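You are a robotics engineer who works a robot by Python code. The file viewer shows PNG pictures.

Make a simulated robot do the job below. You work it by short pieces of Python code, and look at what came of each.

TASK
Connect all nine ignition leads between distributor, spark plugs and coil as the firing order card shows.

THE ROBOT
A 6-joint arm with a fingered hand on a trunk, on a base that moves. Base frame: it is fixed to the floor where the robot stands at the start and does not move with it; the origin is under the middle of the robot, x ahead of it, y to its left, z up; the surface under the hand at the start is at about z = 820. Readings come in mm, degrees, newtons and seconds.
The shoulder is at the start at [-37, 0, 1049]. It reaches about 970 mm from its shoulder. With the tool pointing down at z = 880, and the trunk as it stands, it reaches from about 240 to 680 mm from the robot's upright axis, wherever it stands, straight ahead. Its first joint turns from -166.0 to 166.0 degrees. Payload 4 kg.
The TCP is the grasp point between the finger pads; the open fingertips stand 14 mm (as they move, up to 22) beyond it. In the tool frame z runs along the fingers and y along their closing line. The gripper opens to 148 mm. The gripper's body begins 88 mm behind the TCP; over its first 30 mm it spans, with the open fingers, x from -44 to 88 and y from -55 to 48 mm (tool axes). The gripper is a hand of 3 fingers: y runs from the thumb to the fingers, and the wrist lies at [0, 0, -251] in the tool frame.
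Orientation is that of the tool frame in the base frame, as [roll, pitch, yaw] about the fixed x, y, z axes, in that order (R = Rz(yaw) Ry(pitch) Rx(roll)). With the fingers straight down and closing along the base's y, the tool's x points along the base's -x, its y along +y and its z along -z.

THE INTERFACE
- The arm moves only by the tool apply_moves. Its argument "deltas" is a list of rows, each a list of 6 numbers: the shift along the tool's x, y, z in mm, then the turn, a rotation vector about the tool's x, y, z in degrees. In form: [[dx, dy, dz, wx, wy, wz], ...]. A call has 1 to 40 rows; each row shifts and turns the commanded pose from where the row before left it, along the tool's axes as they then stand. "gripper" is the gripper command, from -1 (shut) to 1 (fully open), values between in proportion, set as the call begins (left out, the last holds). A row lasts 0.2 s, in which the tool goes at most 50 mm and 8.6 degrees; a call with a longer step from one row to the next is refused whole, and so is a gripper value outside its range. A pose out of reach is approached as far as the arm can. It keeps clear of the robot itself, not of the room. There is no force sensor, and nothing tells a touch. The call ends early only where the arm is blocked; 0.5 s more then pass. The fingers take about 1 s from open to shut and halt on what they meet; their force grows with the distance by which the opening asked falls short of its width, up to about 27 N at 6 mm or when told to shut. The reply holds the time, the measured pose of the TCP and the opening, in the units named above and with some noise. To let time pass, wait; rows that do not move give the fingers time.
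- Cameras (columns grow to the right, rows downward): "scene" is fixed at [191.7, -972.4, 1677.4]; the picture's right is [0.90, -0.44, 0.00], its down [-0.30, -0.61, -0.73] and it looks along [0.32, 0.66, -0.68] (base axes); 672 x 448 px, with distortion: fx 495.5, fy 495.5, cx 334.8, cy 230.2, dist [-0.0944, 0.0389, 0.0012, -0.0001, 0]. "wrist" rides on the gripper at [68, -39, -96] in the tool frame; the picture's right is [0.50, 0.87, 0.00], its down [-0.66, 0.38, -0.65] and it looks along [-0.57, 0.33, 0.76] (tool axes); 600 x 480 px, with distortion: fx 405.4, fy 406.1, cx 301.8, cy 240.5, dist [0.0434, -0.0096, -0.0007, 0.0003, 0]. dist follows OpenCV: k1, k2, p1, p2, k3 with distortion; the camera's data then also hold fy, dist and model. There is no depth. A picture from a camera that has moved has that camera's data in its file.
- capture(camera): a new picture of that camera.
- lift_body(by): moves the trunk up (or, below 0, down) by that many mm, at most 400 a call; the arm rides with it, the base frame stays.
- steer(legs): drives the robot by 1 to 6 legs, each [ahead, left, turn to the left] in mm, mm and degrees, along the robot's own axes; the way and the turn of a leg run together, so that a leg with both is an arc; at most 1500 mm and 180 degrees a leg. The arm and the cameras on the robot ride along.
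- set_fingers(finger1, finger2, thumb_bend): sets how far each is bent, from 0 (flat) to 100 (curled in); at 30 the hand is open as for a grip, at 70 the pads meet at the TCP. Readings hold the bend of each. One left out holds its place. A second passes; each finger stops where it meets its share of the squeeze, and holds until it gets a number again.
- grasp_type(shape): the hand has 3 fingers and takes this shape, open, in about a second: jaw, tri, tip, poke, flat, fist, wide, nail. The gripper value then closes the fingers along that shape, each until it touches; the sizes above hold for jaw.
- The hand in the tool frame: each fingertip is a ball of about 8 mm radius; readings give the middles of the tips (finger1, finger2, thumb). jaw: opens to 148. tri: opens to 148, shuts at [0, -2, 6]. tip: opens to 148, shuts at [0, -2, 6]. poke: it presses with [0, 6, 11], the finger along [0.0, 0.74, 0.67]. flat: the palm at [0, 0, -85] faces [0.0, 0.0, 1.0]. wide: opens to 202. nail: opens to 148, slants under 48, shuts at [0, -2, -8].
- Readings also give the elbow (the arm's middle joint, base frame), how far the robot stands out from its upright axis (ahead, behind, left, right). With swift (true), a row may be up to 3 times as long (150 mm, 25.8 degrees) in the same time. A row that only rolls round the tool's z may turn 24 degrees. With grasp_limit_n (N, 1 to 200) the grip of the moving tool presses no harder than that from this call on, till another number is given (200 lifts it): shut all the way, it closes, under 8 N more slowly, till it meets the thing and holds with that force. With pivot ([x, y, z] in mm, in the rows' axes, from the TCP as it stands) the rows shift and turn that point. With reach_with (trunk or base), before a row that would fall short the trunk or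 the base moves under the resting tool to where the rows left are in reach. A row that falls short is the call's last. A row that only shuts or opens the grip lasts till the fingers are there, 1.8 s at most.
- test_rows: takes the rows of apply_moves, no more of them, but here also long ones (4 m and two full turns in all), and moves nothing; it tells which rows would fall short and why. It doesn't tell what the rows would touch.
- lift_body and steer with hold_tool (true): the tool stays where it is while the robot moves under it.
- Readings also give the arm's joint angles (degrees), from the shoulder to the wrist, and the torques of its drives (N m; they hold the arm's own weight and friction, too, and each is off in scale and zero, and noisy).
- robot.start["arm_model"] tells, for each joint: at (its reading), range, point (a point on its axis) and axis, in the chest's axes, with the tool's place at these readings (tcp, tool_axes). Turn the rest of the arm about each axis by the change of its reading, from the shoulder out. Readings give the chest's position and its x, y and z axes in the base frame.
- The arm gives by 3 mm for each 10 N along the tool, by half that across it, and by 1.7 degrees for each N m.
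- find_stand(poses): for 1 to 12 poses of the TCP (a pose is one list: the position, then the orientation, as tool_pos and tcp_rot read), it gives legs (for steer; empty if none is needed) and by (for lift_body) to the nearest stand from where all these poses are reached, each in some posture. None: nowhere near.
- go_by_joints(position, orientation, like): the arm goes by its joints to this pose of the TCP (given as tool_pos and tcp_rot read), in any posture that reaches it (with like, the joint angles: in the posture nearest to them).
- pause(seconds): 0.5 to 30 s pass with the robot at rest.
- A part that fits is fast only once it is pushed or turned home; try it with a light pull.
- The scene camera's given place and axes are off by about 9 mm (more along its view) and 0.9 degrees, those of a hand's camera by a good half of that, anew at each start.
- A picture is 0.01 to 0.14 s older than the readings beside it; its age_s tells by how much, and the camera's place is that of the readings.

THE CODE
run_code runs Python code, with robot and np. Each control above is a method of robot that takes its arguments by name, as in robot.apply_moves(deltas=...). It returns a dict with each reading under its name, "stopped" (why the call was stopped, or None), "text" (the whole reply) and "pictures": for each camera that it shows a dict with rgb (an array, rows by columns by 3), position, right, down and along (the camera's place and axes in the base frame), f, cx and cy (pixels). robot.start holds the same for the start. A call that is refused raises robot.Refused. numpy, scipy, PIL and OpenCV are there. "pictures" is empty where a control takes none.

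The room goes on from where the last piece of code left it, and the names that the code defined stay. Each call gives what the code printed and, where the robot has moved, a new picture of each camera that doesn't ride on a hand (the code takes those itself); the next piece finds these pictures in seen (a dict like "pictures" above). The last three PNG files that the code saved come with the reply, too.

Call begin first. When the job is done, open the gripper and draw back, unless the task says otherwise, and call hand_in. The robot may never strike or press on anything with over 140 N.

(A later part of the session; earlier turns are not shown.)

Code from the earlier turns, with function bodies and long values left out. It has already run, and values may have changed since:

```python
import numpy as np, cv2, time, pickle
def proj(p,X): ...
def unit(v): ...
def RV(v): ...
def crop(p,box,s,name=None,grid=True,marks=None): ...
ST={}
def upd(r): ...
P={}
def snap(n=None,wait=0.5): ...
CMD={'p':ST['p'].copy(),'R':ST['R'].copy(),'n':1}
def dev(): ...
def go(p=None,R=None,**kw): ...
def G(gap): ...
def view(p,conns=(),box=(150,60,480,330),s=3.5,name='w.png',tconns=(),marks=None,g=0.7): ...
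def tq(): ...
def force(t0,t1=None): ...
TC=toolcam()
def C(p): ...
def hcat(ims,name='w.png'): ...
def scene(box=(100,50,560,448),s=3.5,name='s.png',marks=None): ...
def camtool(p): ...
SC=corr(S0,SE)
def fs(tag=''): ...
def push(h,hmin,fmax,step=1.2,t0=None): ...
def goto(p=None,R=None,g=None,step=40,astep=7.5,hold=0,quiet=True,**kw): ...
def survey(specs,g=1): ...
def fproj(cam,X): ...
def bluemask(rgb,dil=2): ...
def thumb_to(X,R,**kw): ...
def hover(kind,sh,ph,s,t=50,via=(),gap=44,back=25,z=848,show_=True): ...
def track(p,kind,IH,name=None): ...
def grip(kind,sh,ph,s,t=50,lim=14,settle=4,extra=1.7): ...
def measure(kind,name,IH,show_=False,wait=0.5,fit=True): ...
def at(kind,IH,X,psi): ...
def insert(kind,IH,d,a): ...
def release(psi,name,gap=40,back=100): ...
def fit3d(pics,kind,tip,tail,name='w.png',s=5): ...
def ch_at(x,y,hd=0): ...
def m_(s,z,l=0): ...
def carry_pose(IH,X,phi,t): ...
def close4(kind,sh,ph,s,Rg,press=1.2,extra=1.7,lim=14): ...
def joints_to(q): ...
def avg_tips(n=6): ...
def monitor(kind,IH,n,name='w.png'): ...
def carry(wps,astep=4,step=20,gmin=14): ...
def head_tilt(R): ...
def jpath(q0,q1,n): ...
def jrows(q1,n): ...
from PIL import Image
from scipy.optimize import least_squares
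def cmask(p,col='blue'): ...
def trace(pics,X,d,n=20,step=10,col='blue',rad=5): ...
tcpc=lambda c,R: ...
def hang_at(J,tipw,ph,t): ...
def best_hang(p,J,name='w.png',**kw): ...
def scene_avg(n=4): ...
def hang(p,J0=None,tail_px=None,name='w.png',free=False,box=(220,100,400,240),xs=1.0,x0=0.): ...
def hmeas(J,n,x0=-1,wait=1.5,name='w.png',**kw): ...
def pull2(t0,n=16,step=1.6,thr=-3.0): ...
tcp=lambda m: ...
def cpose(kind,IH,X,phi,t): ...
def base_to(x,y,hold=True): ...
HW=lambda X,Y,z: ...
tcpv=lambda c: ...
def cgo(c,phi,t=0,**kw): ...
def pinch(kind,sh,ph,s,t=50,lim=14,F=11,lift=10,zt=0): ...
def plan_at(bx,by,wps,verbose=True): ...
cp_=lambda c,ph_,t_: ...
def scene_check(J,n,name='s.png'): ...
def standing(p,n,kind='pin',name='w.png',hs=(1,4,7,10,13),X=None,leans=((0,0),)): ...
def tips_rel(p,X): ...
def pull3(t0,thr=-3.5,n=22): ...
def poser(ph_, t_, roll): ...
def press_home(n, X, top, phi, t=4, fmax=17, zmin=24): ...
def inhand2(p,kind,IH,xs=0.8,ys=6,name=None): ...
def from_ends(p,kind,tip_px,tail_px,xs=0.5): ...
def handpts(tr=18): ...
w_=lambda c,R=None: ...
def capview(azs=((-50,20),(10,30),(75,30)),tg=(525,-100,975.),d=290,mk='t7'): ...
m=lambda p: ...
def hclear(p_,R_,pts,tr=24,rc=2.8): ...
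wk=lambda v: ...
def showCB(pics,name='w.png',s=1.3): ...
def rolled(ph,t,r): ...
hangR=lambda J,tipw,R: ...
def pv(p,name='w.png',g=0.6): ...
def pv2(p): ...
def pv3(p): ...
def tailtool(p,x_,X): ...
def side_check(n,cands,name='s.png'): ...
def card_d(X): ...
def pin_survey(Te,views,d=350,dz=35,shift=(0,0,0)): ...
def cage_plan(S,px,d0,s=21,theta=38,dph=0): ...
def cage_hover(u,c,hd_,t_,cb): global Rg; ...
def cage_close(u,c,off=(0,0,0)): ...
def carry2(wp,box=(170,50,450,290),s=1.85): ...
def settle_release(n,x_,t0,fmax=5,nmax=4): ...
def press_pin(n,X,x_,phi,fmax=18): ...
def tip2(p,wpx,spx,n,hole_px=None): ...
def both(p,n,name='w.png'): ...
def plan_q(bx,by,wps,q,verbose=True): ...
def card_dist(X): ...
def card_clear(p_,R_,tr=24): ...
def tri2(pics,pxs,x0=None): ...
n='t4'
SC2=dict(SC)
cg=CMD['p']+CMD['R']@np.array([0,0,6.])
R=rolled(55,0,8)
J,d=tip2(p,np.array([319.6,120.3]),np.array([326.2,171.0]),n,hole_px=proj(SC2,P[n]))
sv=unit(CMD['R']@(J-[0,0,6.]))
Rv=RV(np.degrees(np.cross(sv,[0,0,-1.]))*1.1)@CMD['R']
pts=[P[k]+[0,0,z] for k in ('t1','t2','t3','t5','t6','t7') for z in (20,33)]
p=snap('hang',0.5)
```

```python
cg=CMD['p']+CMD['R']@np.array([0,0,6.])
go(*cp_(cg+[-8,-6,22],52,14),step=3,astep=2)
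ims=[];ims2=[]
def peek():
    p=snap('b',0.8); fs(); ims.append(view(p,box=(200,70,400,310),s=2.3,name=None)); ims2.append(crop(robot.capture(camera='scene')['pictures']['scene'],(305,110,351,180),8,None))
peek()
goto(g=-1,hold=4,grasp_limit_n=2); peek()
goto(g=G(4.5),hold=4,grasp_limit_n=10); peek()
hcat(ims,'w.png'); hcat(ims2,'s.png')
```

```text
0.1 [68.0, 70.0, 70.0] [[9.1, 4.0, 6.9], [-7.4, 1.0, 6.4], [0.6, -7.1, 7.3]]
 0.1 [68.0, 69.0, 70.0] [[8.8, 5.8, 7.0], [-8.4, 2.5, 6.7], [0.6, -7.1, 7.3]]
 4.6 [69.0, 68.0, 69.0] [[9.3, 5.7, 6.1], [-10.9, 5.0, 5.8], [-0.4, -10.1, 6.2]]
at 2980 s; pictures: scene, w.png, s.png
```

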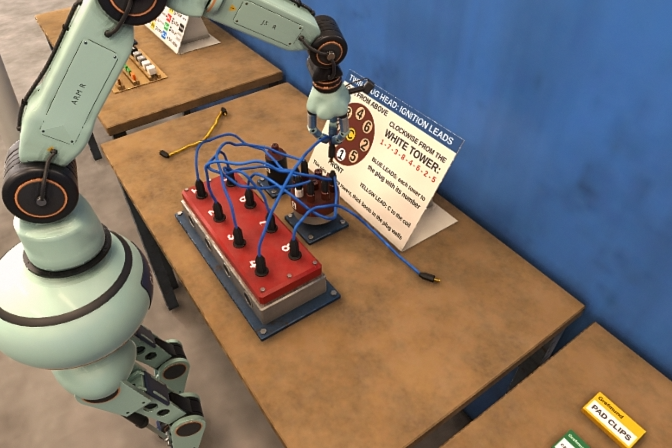

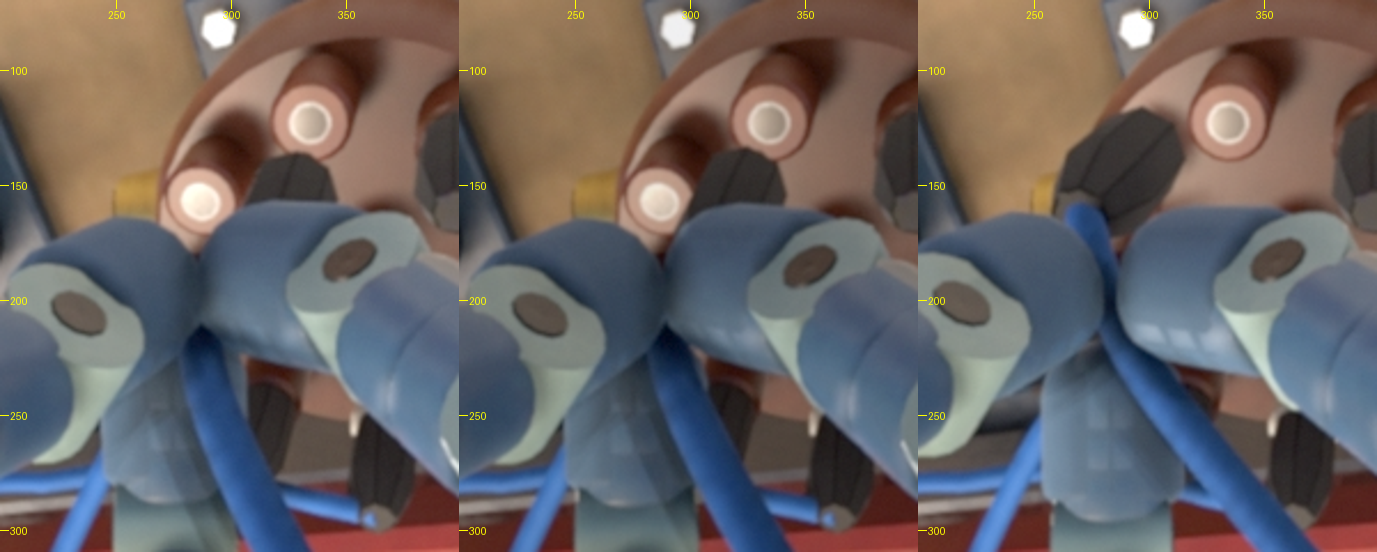

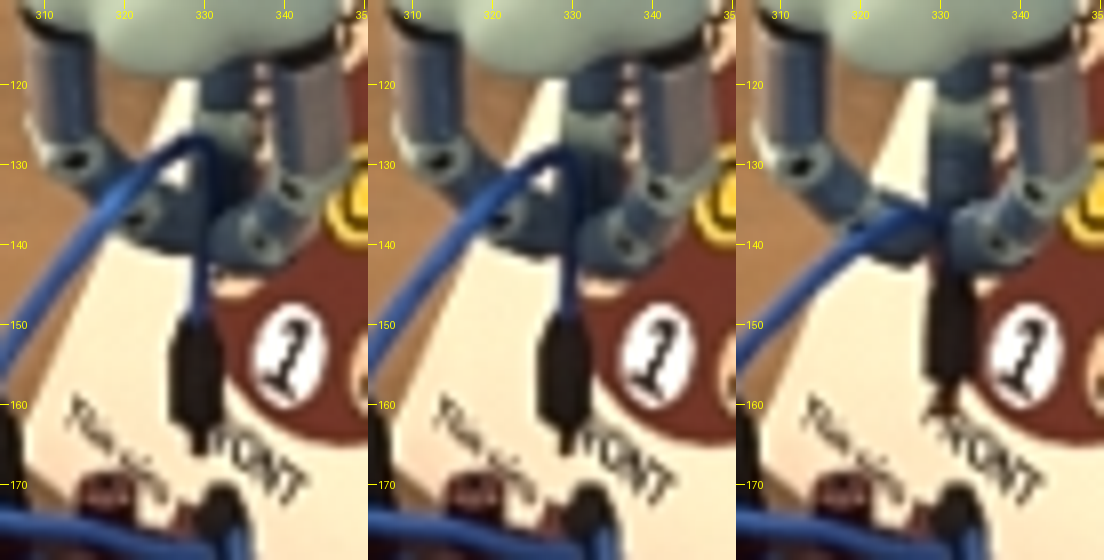

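```python
goto(g=-1,hold=4,grasp_limit_n=10); goto(g=-1,hold=2,grasp_limit_n=18)
upd(robot.pause(seconds=2)); p=snap('hang',0.5); fs()
view(p,box=(200,70,400,250),s=4.5,name='w.png',g=0.7)
ps=scene_avg(); a=np.clip((ps['rgb']/255.)**0.6*280,0,255).astype(np.uint8); crop(a,(310,130,350,185),16,'s.png')
```

```text
0.0 [69.0, 70.0, 70.0] [[9.7, 3.2, 6.5], [-5.7, 2.8, 5.5], [-0.1, -4.1, 6.1]]
at 2986 s; pictures: scene, w.png, s.png
```

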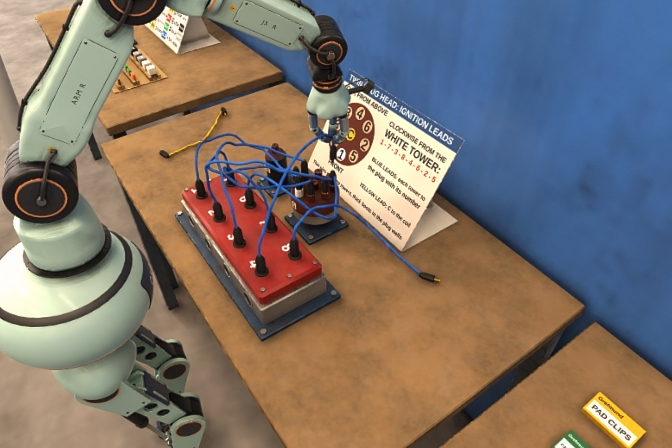

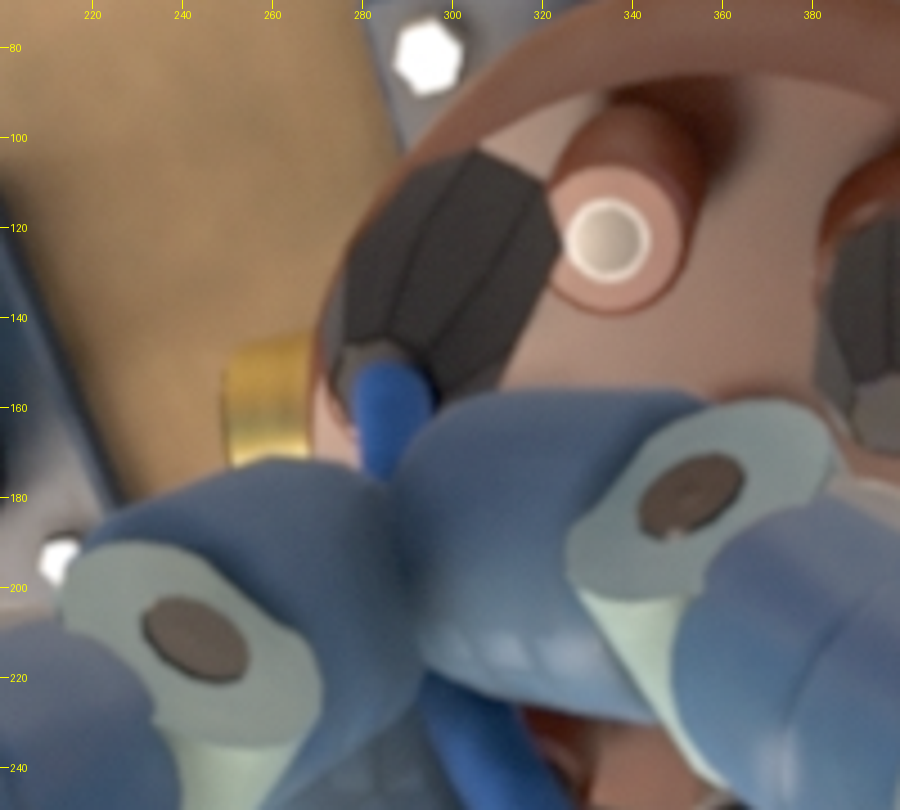

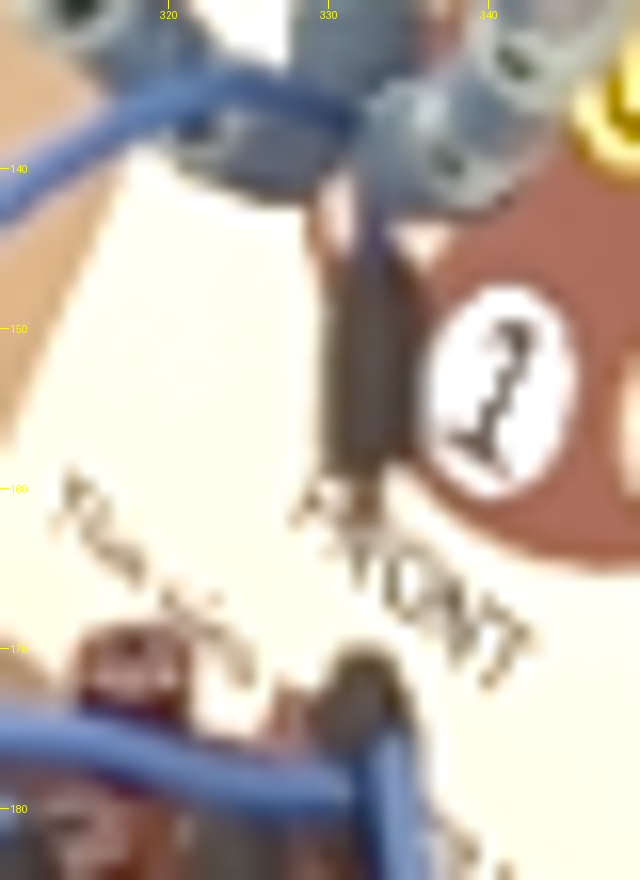

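```python
cam,t_,R_=camtool(p)
r=least_squares(lambda Y:np.r_[proj(cam,Y)-[285.5,158.5],(proj(SC2,Y)-[332.8,145.2])*2.5,(proj(SC2,Y-[0,0,48.6])-[332.3,162.0])*2.5],t_+R_@np.array([0,0,25.])); J=R_.T@(r.x-t_); print(r.x,r.fun,J)
sv=R_@(J-[1.5,0,6]); print(np.linalg.norm(sv),unit(sv))
view(p,[('pin',r.x-[0,0,35.3],np.array([0,0,-1.]))],box=(150,70,450,400),s=3,name='w.png',g=0.6,marks=[tuple(proj(TC,x)) for x in p['tips']])
```

```text
[ 606.81 -106.68 1033.53] [-1.18  1.38  1.35  1.33  2.73  1.32] [ 1.78 -1.57 33.14]
27.189943662232007 [ 0.18  0.23 -0.96]
at 2986 s; pictures: w.png
```

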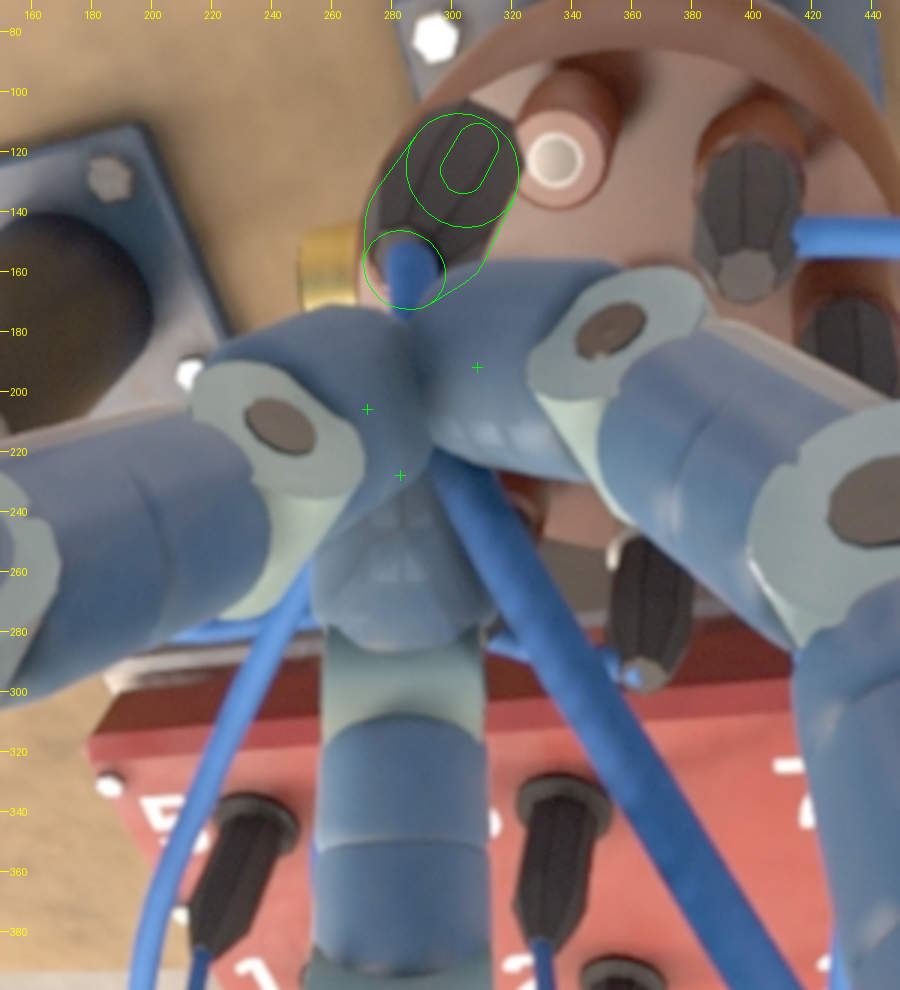

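```python
R=rolled(52,-2,4)
go(*hangR(J,P[n]+[0,0,13],R),step=2,astep=1.5); upd(robot.pause(seconds=4))
p=snap('hang',0.5); both(p,n); fs()
```

```text
0.0 [69.0, 70.0, 70.0] [[9.7, 3.2, 6.5], [-6.1, 3.1, 6.9], [-0.1, -4.1, 6.1]]
at 2993 s; pictures: scene, w.png
```

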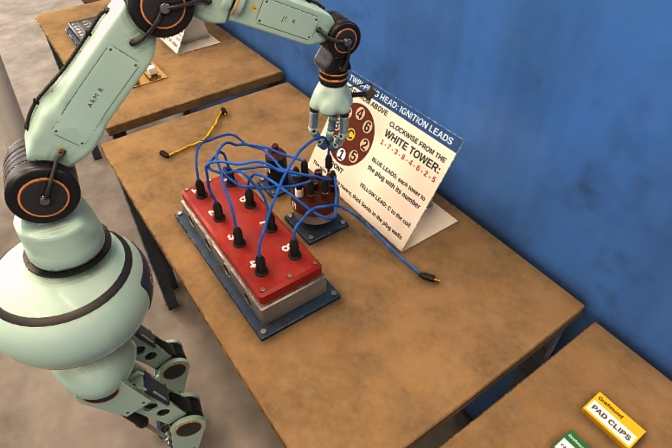

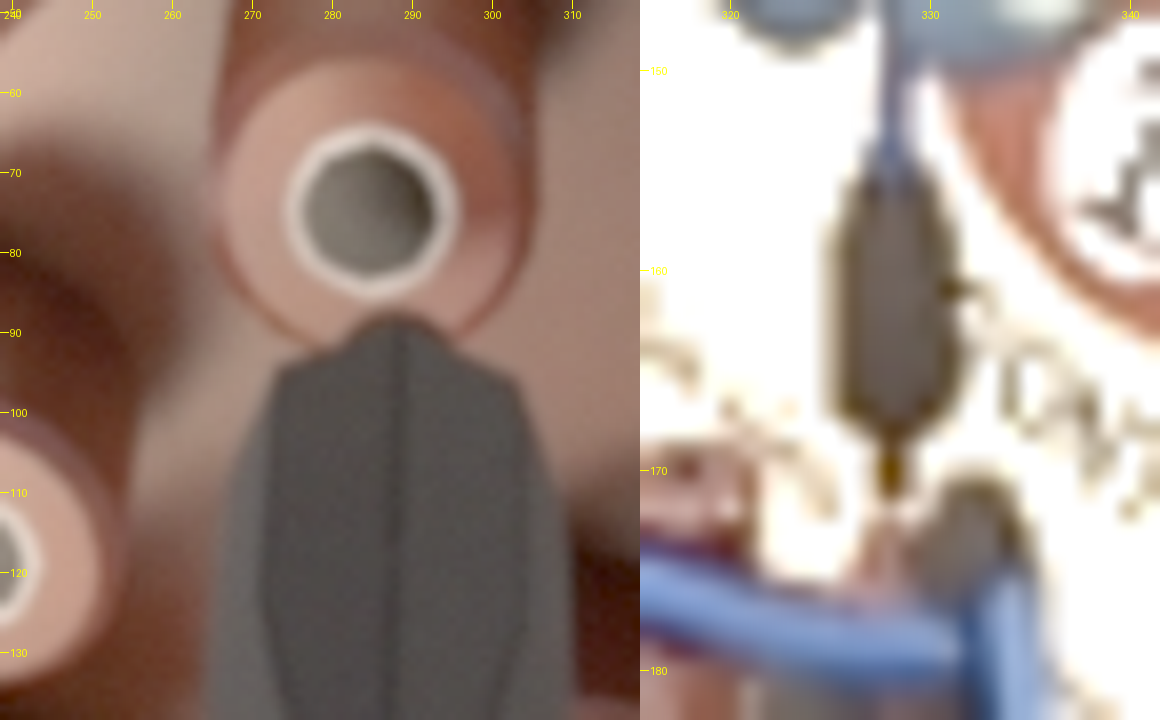

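```python
J,d=tip2(p,np.array([288.0,93.0]),np.array([328.0,171.0]),n,hole_px=proj(SC2,P[n]))
goto(CMD['p']+d+[0,0,4],step=1.5); upd(robot.pause(seconds=3))
p=snap('a',0.5); c0=proj(C(p),P[n]); I0=view(p,box=(round(c0[0])-45,round(c0[1])-35,round(c0[0])+45,round(c0[1])+85),s=5,name=None,g=0.6)
h,t0=push(4,-6,2.2,step=1.0)
p=snap('a',0.6); x_,X=standing(p,n,hs=(7,10,13)); hcat([I0,Image.open('w.png').copy()]); side_check(n,[x_])
```

```text
tip-socket [-2.92 -1.06 11.81] res [-0.3  0.5  1.1  0.6] J [ 2.82 -1.9  32.56]
1.6:(-0,-0,0.2) 0.6:(0,-0,-0.3) -0.4:(-0,-0,-0.2) -1.4:(0,0,0.0) -2.4:(-0,0,0.8) -3.4:(-0,0,1.8) -4.4:(-0,0,2.1) -5.4:(-0,0,2.4)
standing: shoulder 11.3 above, lean (x,y) 0.9 3.0 deg score 36 | others [(36, 11.3, 1.0, 3.0), (35, 11.3, 1.0, 3.0)]
at 3004 s; pictures: scene, w.png, s.png
```

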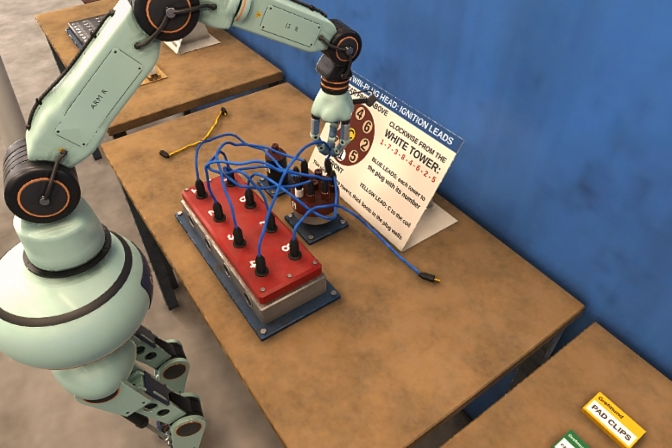

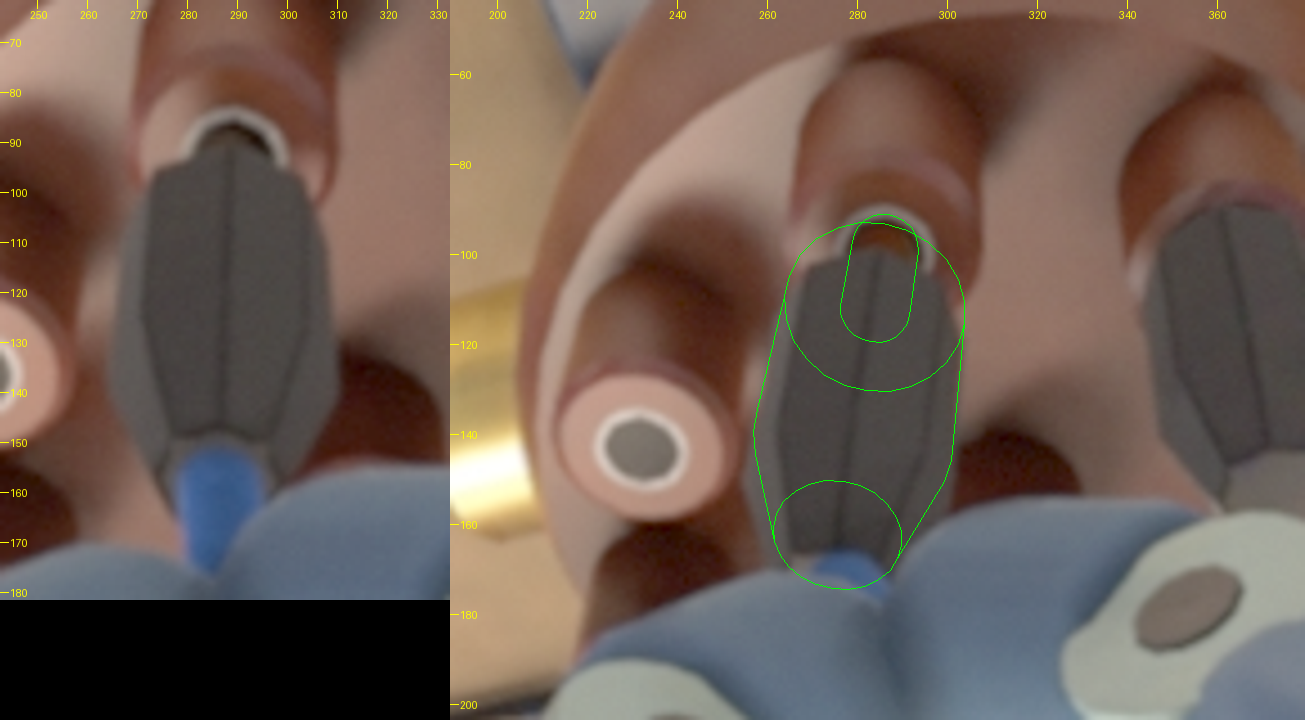

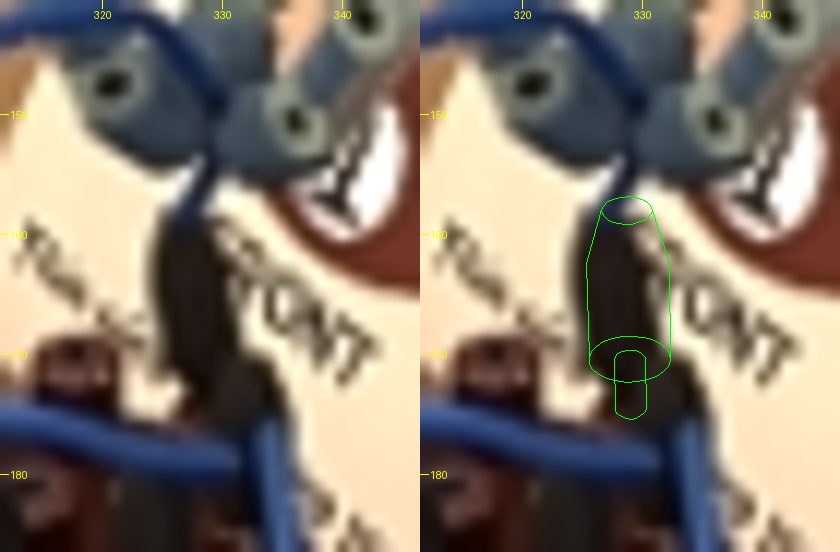

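```python
print('cage-socket',CMD['p']+dev()[0]+CMD['R']@np.array([0,0,6.])-X)
ims=[];ims2=[]
def peek():
    p=snap('b',0.5); fs(); c0=proj(C(p),P[n]); ims.append(view(p,[('pin',X+[0,0,10],np.array([0,0,-1.]))],box=(round(c0[0])-55,round(c0[1])-30,round(c0[0])+55,round(c0[1])+130),s=4,name=None,g=0.6))
    side_check(n,[np.array([10,0,0])]); ims2.append(Image.open('s.png').copy().crop((420,0,840,552))); return p
goto(CMD['p']+[0,-2.5,-4],g=G(4.5),step=1.5,grasp_limit_n=10); peek()
print(force(t0))
hcat(ims+ims2,'s.png')
```

```text
cage-socket [-1.76 -1.51 69.05]
 4.5 [67.0, 68.0, 69.0] [[9.7, 6.3, 7.0], [-10.6, 5.0, 6.2], [-0.1, -10.1, 6.1]]
[ 0.14 -0.16  0.84]
at 3006 s; pictures: scene, s.png
```

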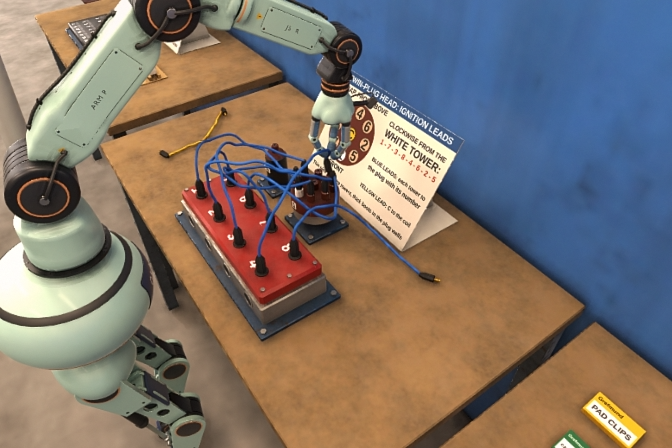

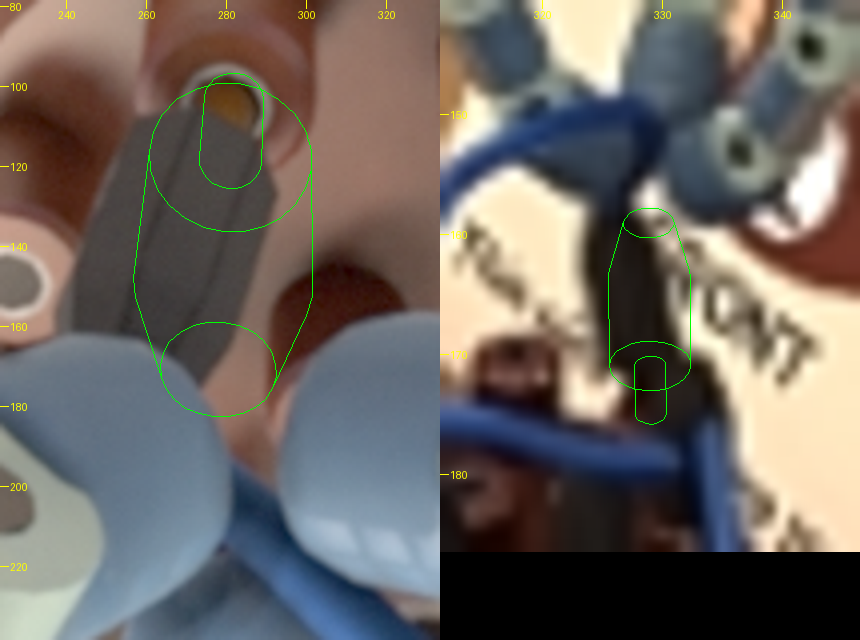

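```python
ims=[];ims2=[]
goto(CMD['p']+[0,-6,-3],step=1.5); peek(); print(force(t0))
goto(CMD['p']+[0,0,-4],step=1.5); peek(); print(force(t0))
print('cage-socket',CMD['p']+dev()[0]+CMD['R']@np.array([0,0,6.])-X)
hcat(ims+ims2,'s.png')
```

```text
4.9 [68.0, 69.0, 69.0] [[9.8, 5.8, 5.7], [-9.3, 4.3, 6.9], [-0.1, -10.1, 6.1]]
[-0.05  0.39  0.69]
 4.9 [68.0, 69.0, 69.0] [[9.8, 5.8, 5.7], [-9.3, 4.3, 6.9], [-0.1, -10.1, 6.1]]
[-0.06 -0.3   1.56]
cage-socket [-1.96 -7.81 59.05]
at 3009 s; pictures: scene, s.png
```

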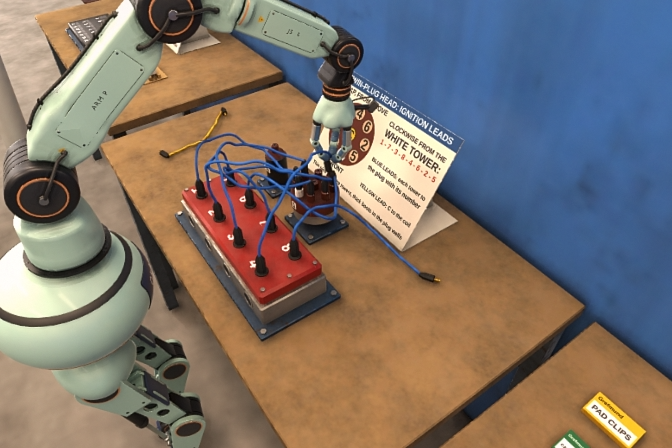

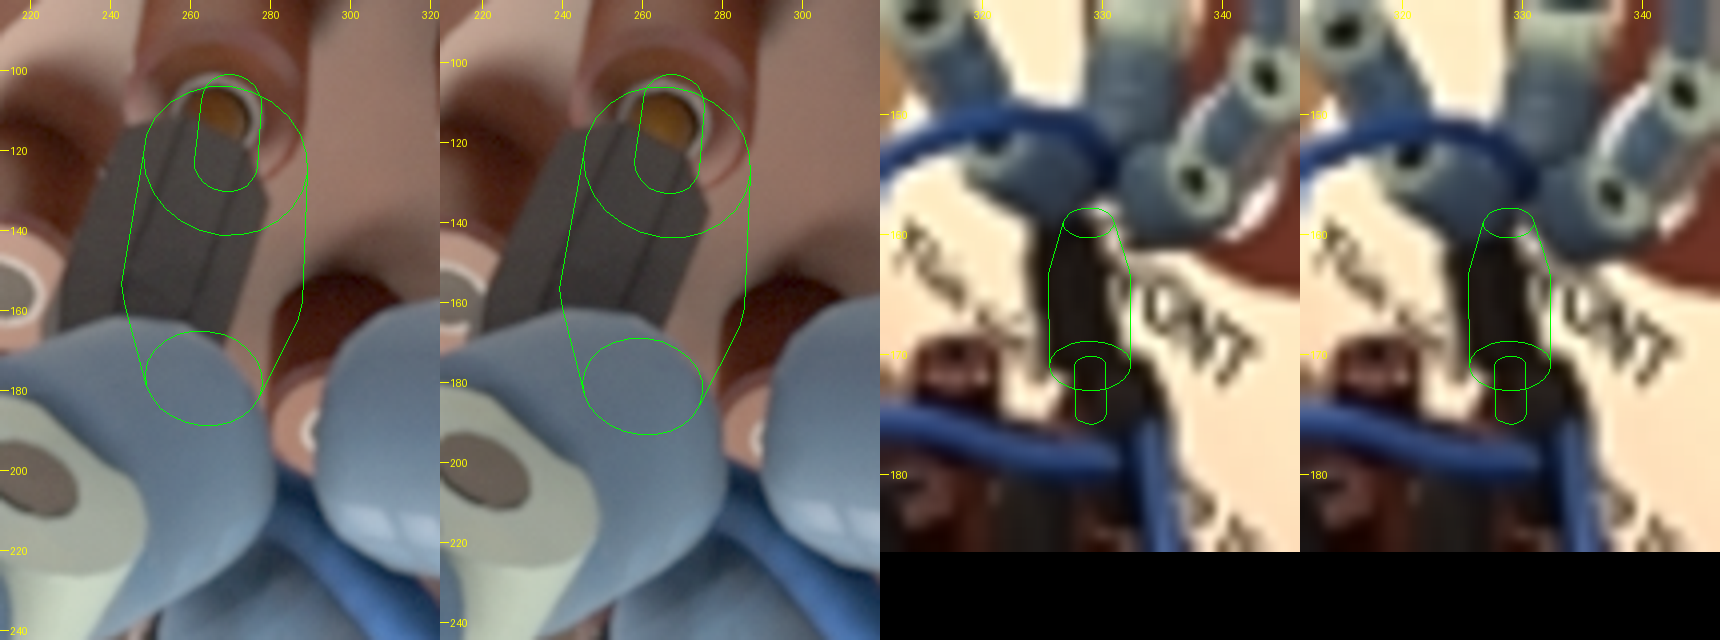

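```python
ims=[];ims2=[]
goto(CMD['p']+[0.3,7,-3],step=1.5); peek(); print(force(t0))
goto(CMD['p']+[0.3,7,-1.5],step=1.5); peek(); print(force(t0))
print('cage-socket',CMD['p']+dev()[0]+CMD['R']@np.array([0,0,6.])-X)
hcat(ims+ims2,'s.png')
```

```text
6.4 [69.0, 69.0, 68.0] [[9.6, 6.3, 6.2], [-9.3, 4.3, 6.9], [-0.2, -11.5, 5.2]]
[0.16 0.1  0.62]
 6.3 [69.0, 69.0, 68.0] [[9.8, 4.6, 6.2], [-9.3, 4.3, 6.9], [-0.2, -11.5, 5.2]]
[ 0.05 -0.03 -0.38]
cage-socket [ 0.54  6.69 53.25]
at 3014 s; pictures: scene, s.png
```

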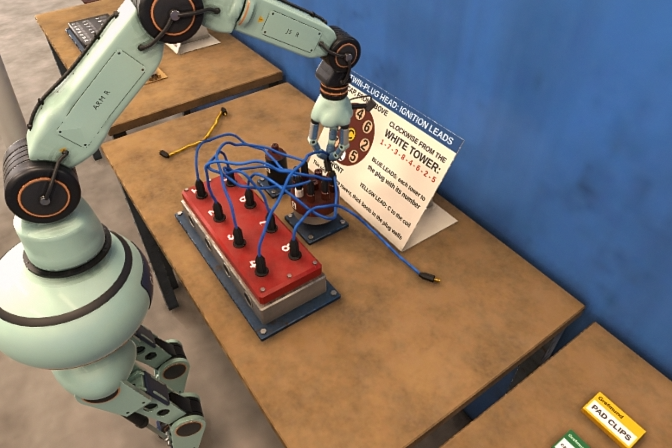

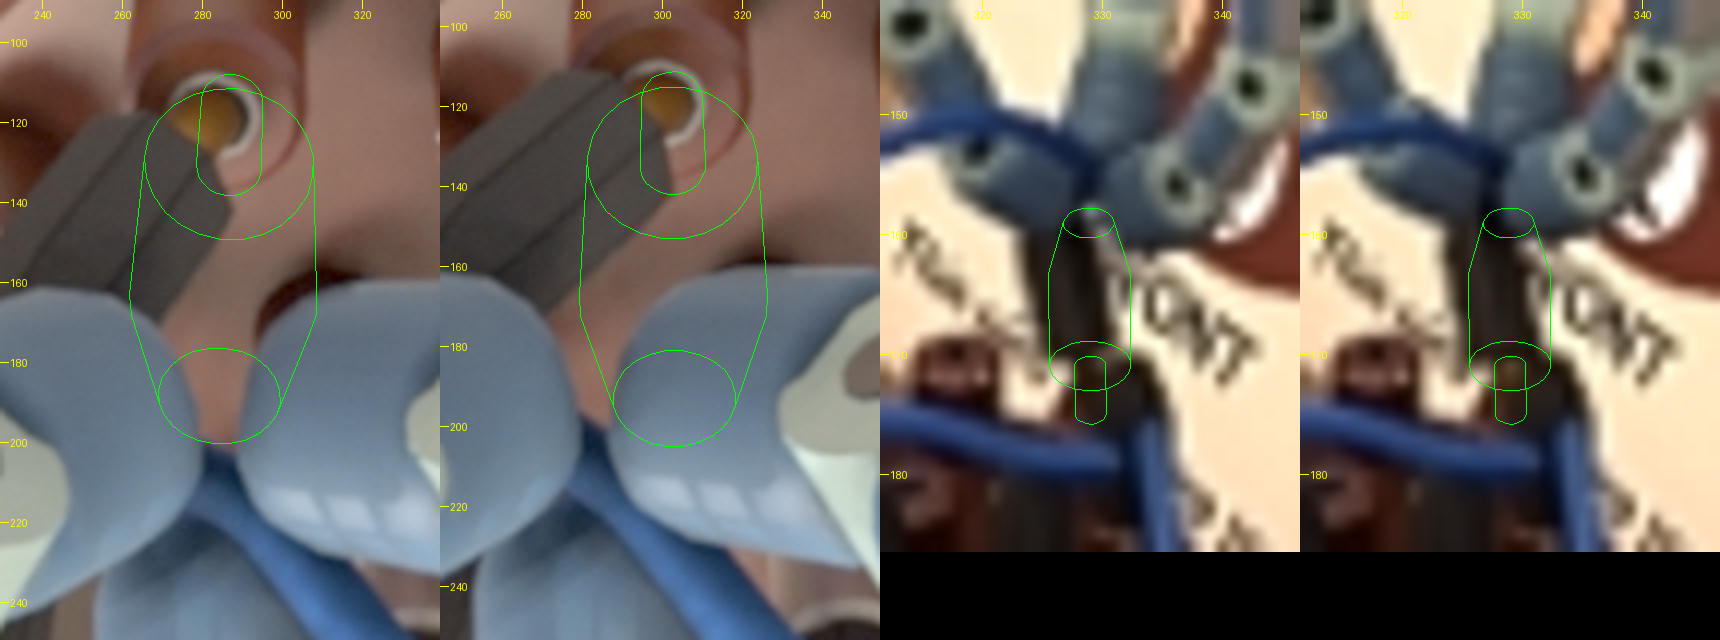

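```python
goto(CMD['p']+[-0.6,-14,4.5],step=2); goto(CMD['p']+[0,-6,3],step=2)
goto(g=-1,hold=4,grasp_limit_n=10); fs(); goto(g=-1,hold=1,grasp_limit_n=18)
goto(CMD['p']+[0,0,40],step=4)
p=snap('b',0.8); fs(); view(p,box=(160,40,440,320),s=3,name='w.png')
s=scene((250,90,380,220),7,'s.png')
```

```text
0.2 [69.0, 69.0, 70.0] [[9.8, 4.6, 6.2], [-9.3, 4.3, 6.9], [0.0, -7.4, 6.8]]
 0.2 [70.0, 69.0, 70.0] [[6.6, 4.0, 4.9], [-8.6, 3.9, 4.8], [0.7, -7.0, 7.0]]
at 3022 s; pictures: scene, w.png, s.png
```

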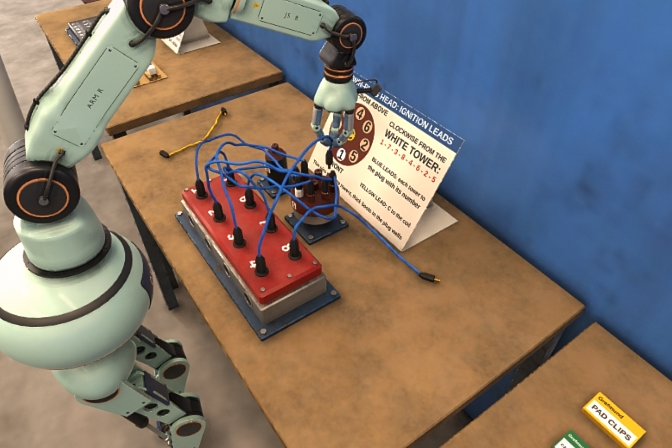

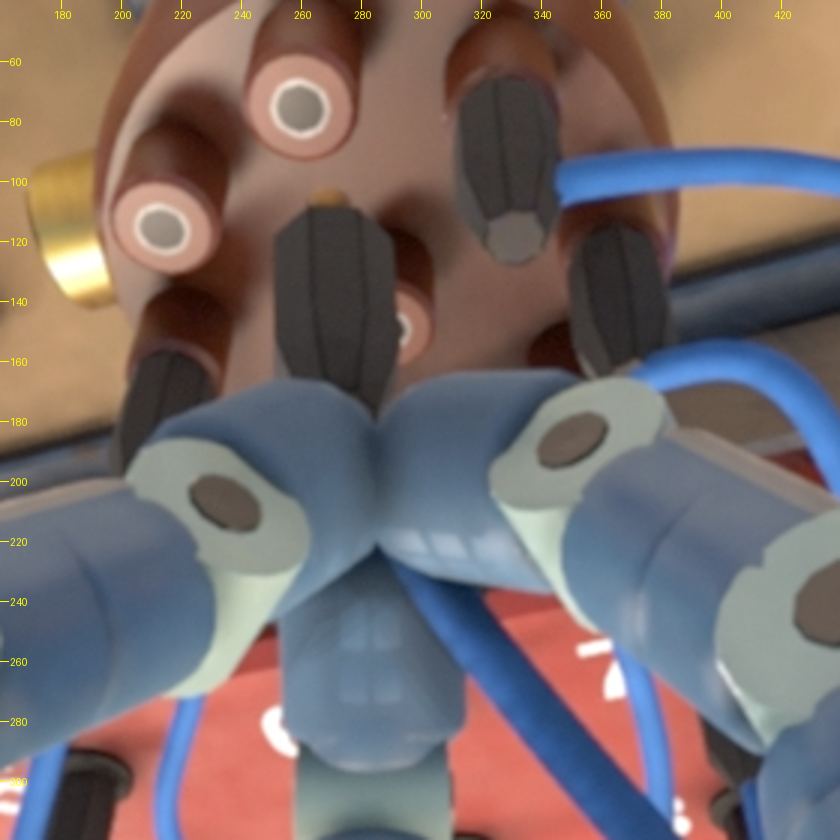

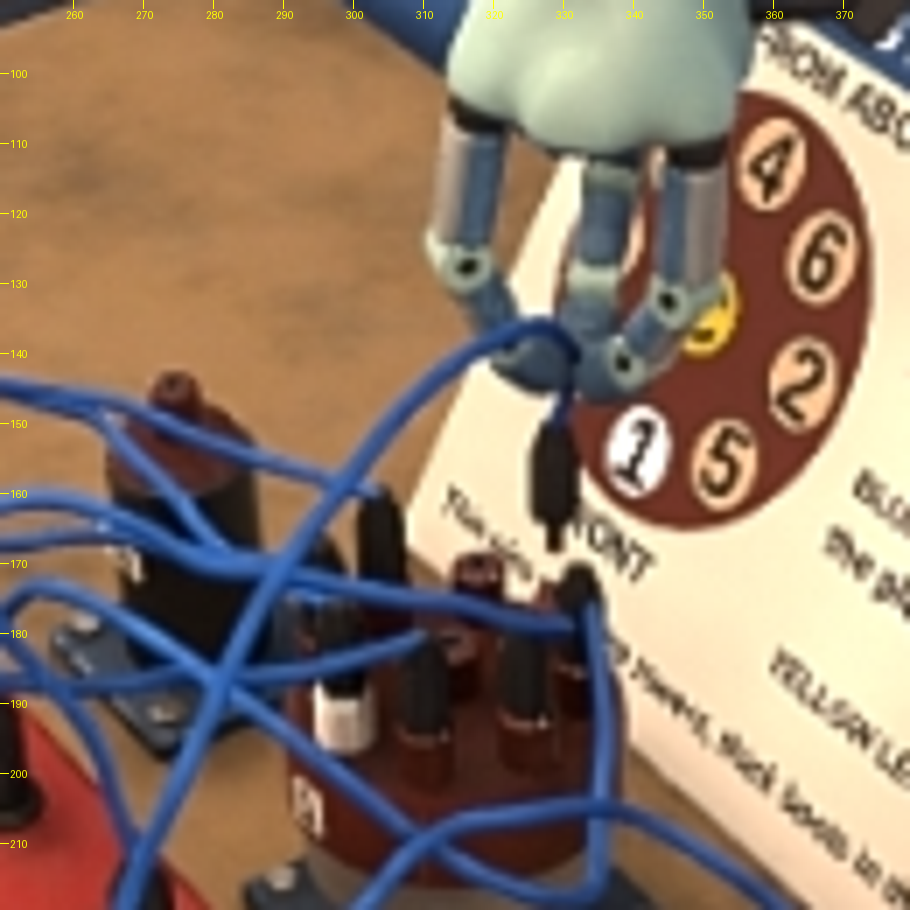

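```python
B4=P['w4']+[0,0,45]
carry2([cp_((595,-150,1095),50,12),cp_((610,-250,1100),25,18),cp_((650,-350,1095),2,30),cp_((705,-415,1080),-10,42)],box=(230,80,500,330),s=2.3)
p=snap('b',0.8); fs(); view(p,box=(160,40,440,320),s=3,name='w.png'); print(np.linalg.norm(CMD['p']-B4),ST['r']['joint angles'])
```

```text
path: margin 48 jump 7 min|q5| 57 end [  5.  25.   0.  87.  12.  57. 119.]
path: margin 42 jump 2 min|q5| 49 end [ 15.  25.   0.  89.  17.  49. 130.]
path: margin 35 jump 3 min|q5| 34 end [ 23.  28.   0.  89.  25.  34. 137.]
path: margin 36 jump 6 min|q5| 19 end [ 25.  35.   0.  85.  39.  19. 132.]
 0.2 [71.0, 70.0, 70.0] [[7.6, -0.1, 3.7], [-8.6, 3.9, 4.8], [0.7, -7.0, 7.0]]
386.14665276812065 [25.4, 34.9, 0.0, 85.3, 40.3, 18.8, 130.6]
at 3037 s; pictures: scene, s.png, w.png
```

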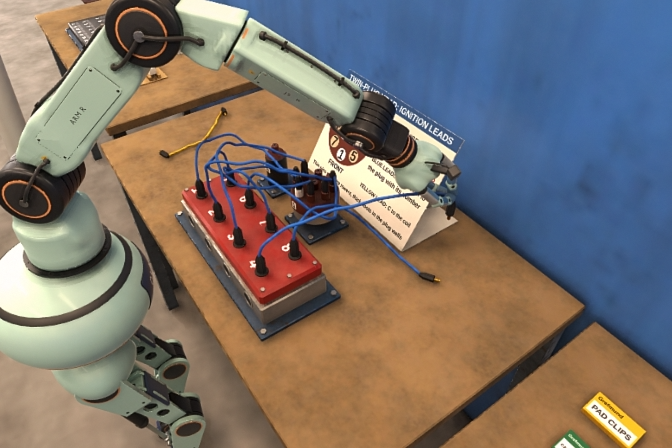

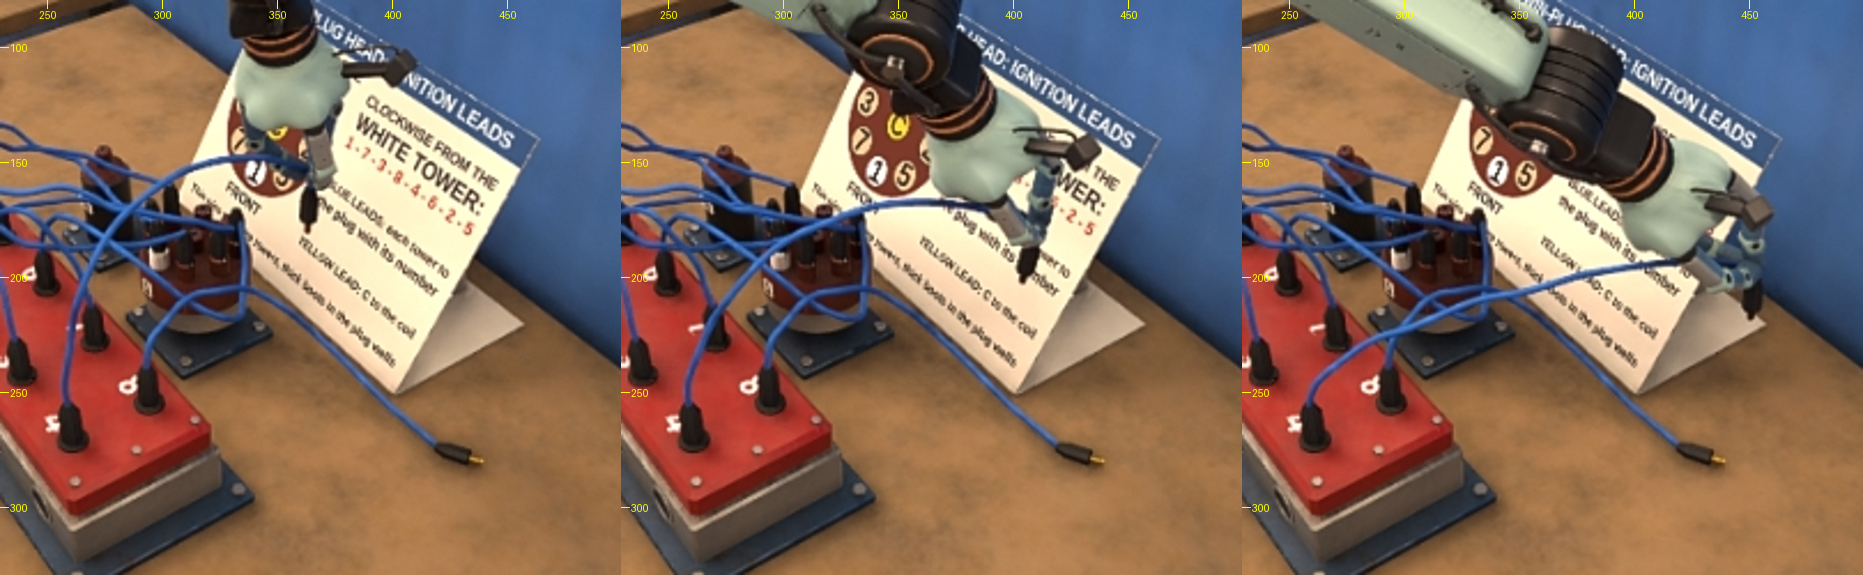

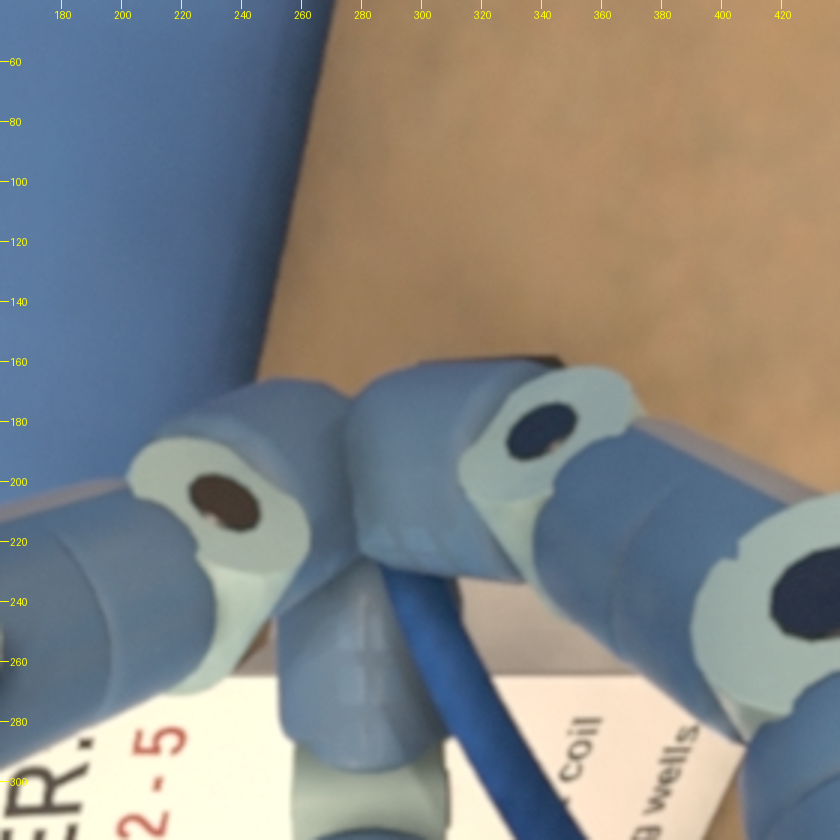

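```python
go(*cp_((712,-418,1035),-8,50),step=5,astep=1); print(ST['r']['joint angles'])
ims=[];ims2=[]
def peek2():
    p=snap('b',0.5); fs(); ims.append(view(p,box=(210,90,400,290),s=2.2,name=None))
    c0=proj(SC,CMD['p']); ims2.append(crop(robot.capture(camera='scene')['pictures']['scene'],(round(c0[0])-30,round(c0[1])-22,round(c0[0])+22,round(c0[1])+30),8,None))
peek2(); t0=tq()
goto(g=G(4.5),hold=4,grasp_limit_n=10); peek2(); print(force(t0))
dv=unit((CMD['p']-B4)*[1,1,0.3])
for k in range(2):
    goto(CMD['p']+dv*5,step=2); peek2(); print(force(t0).round(1),np.linalg.norm(CMD['p']-B4))
hcat(ims,'w.png'); hcat(ims2,'s.png')
```

```text
path: margin 56 jump 35 min|q5| 15 end [ 26.  39.   0.  91. 101.  16.  68.]
Traceback (most recent call last):
  File "code395", line 1, in <module>
    go(*cp_((712,-418,1035),-8,50),step=5,astep=1); print(ST['r']['joint angles'])
    ~~^^^^^^^^^^^^^^^^^^^^^^^^^^^^^^^^^^^^^^^^^^^^
  File "code15", line 14, in go
    if not ok: raise RuntimeError('path not ok')
               ^^^^^^^^^^^^^^^^^^^^^^^^^^^^^^^^^
RuntimeError: path not ok
at 3037 s; pictures: none, as the robot has not moved
```

```python
for f in (0.25,0.5,0.75,1.0):
    go(*cp_(np.array([705,-415,1080])*(1-f)+np.array([712,-418,1040])*f,-10+2*f,42+7*f),step=3,astep=0.6)
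print(ST['r']['joint angles'])
ims=[];ims2=[]
def peek2():
    p=snap('b',0.5); fs(); ims.append(view(p,box=(210,90,400,290),s=2.2,name=None))
    c0=proj(SC,CMD['p']); ims2.append(crop(robot.capture(camera='scene')['pictures']['scene'],(round(c0[0])-30,round(c0[1])-22,round(c0[0])+22,round(c0[1])+30),8,None))
peek2(); t0=tq()
goto(g=G(4.5),hold=4,grasp_limit_n=10); peek2(); print(force(t0))
dv=unit((CMD['p']-B4)*[1,1,0.3])
for k in range(2):
    goto(CMD['p']+dv*5,step=2); peek2(); print(force(t0).round(1),np.linalg.norm(CMD['p']-B4))
hcat(ims,'w.png'); hcat(ims2,'s.png')
```

```text
[26.3, 38.7, 0.0, 90.1, 92.9, 15.2, 76.2]
 0.2 [71.0, 70.0, 70.0] [[7.6, -0.1, 3.7], [-8.6, 3.9, 4.8], [0.7, -7.0, 7.0]]
 5.2 [69.0, 69.0, 68.0] [[8.7, 5.0, 6.2], [-9.2, 5.6, 5.3], [0.3, -10.4, 5.4]]
[ 0.99 -0.27 -0.55]
 6.2 [69.0, 69.0, 68.0] [[9.0, 5.4, 6.4], [-10.0, 4.4, 5.0], [0.3, -10.4, 5.4]]
[ 2.  -0.4 -0.8] 388.28529879322923
 6.2 [69.0, 69.0, 68.0] [[9.0, 5.4, 6.4], [-10.0, 4.4, 5.0], [0.3, -10.4, 5.4]]
[ 2.1 -0.5 -0.9] 393.2439138861403
at 3049 s; pictures: scene, w.png, s.png
```

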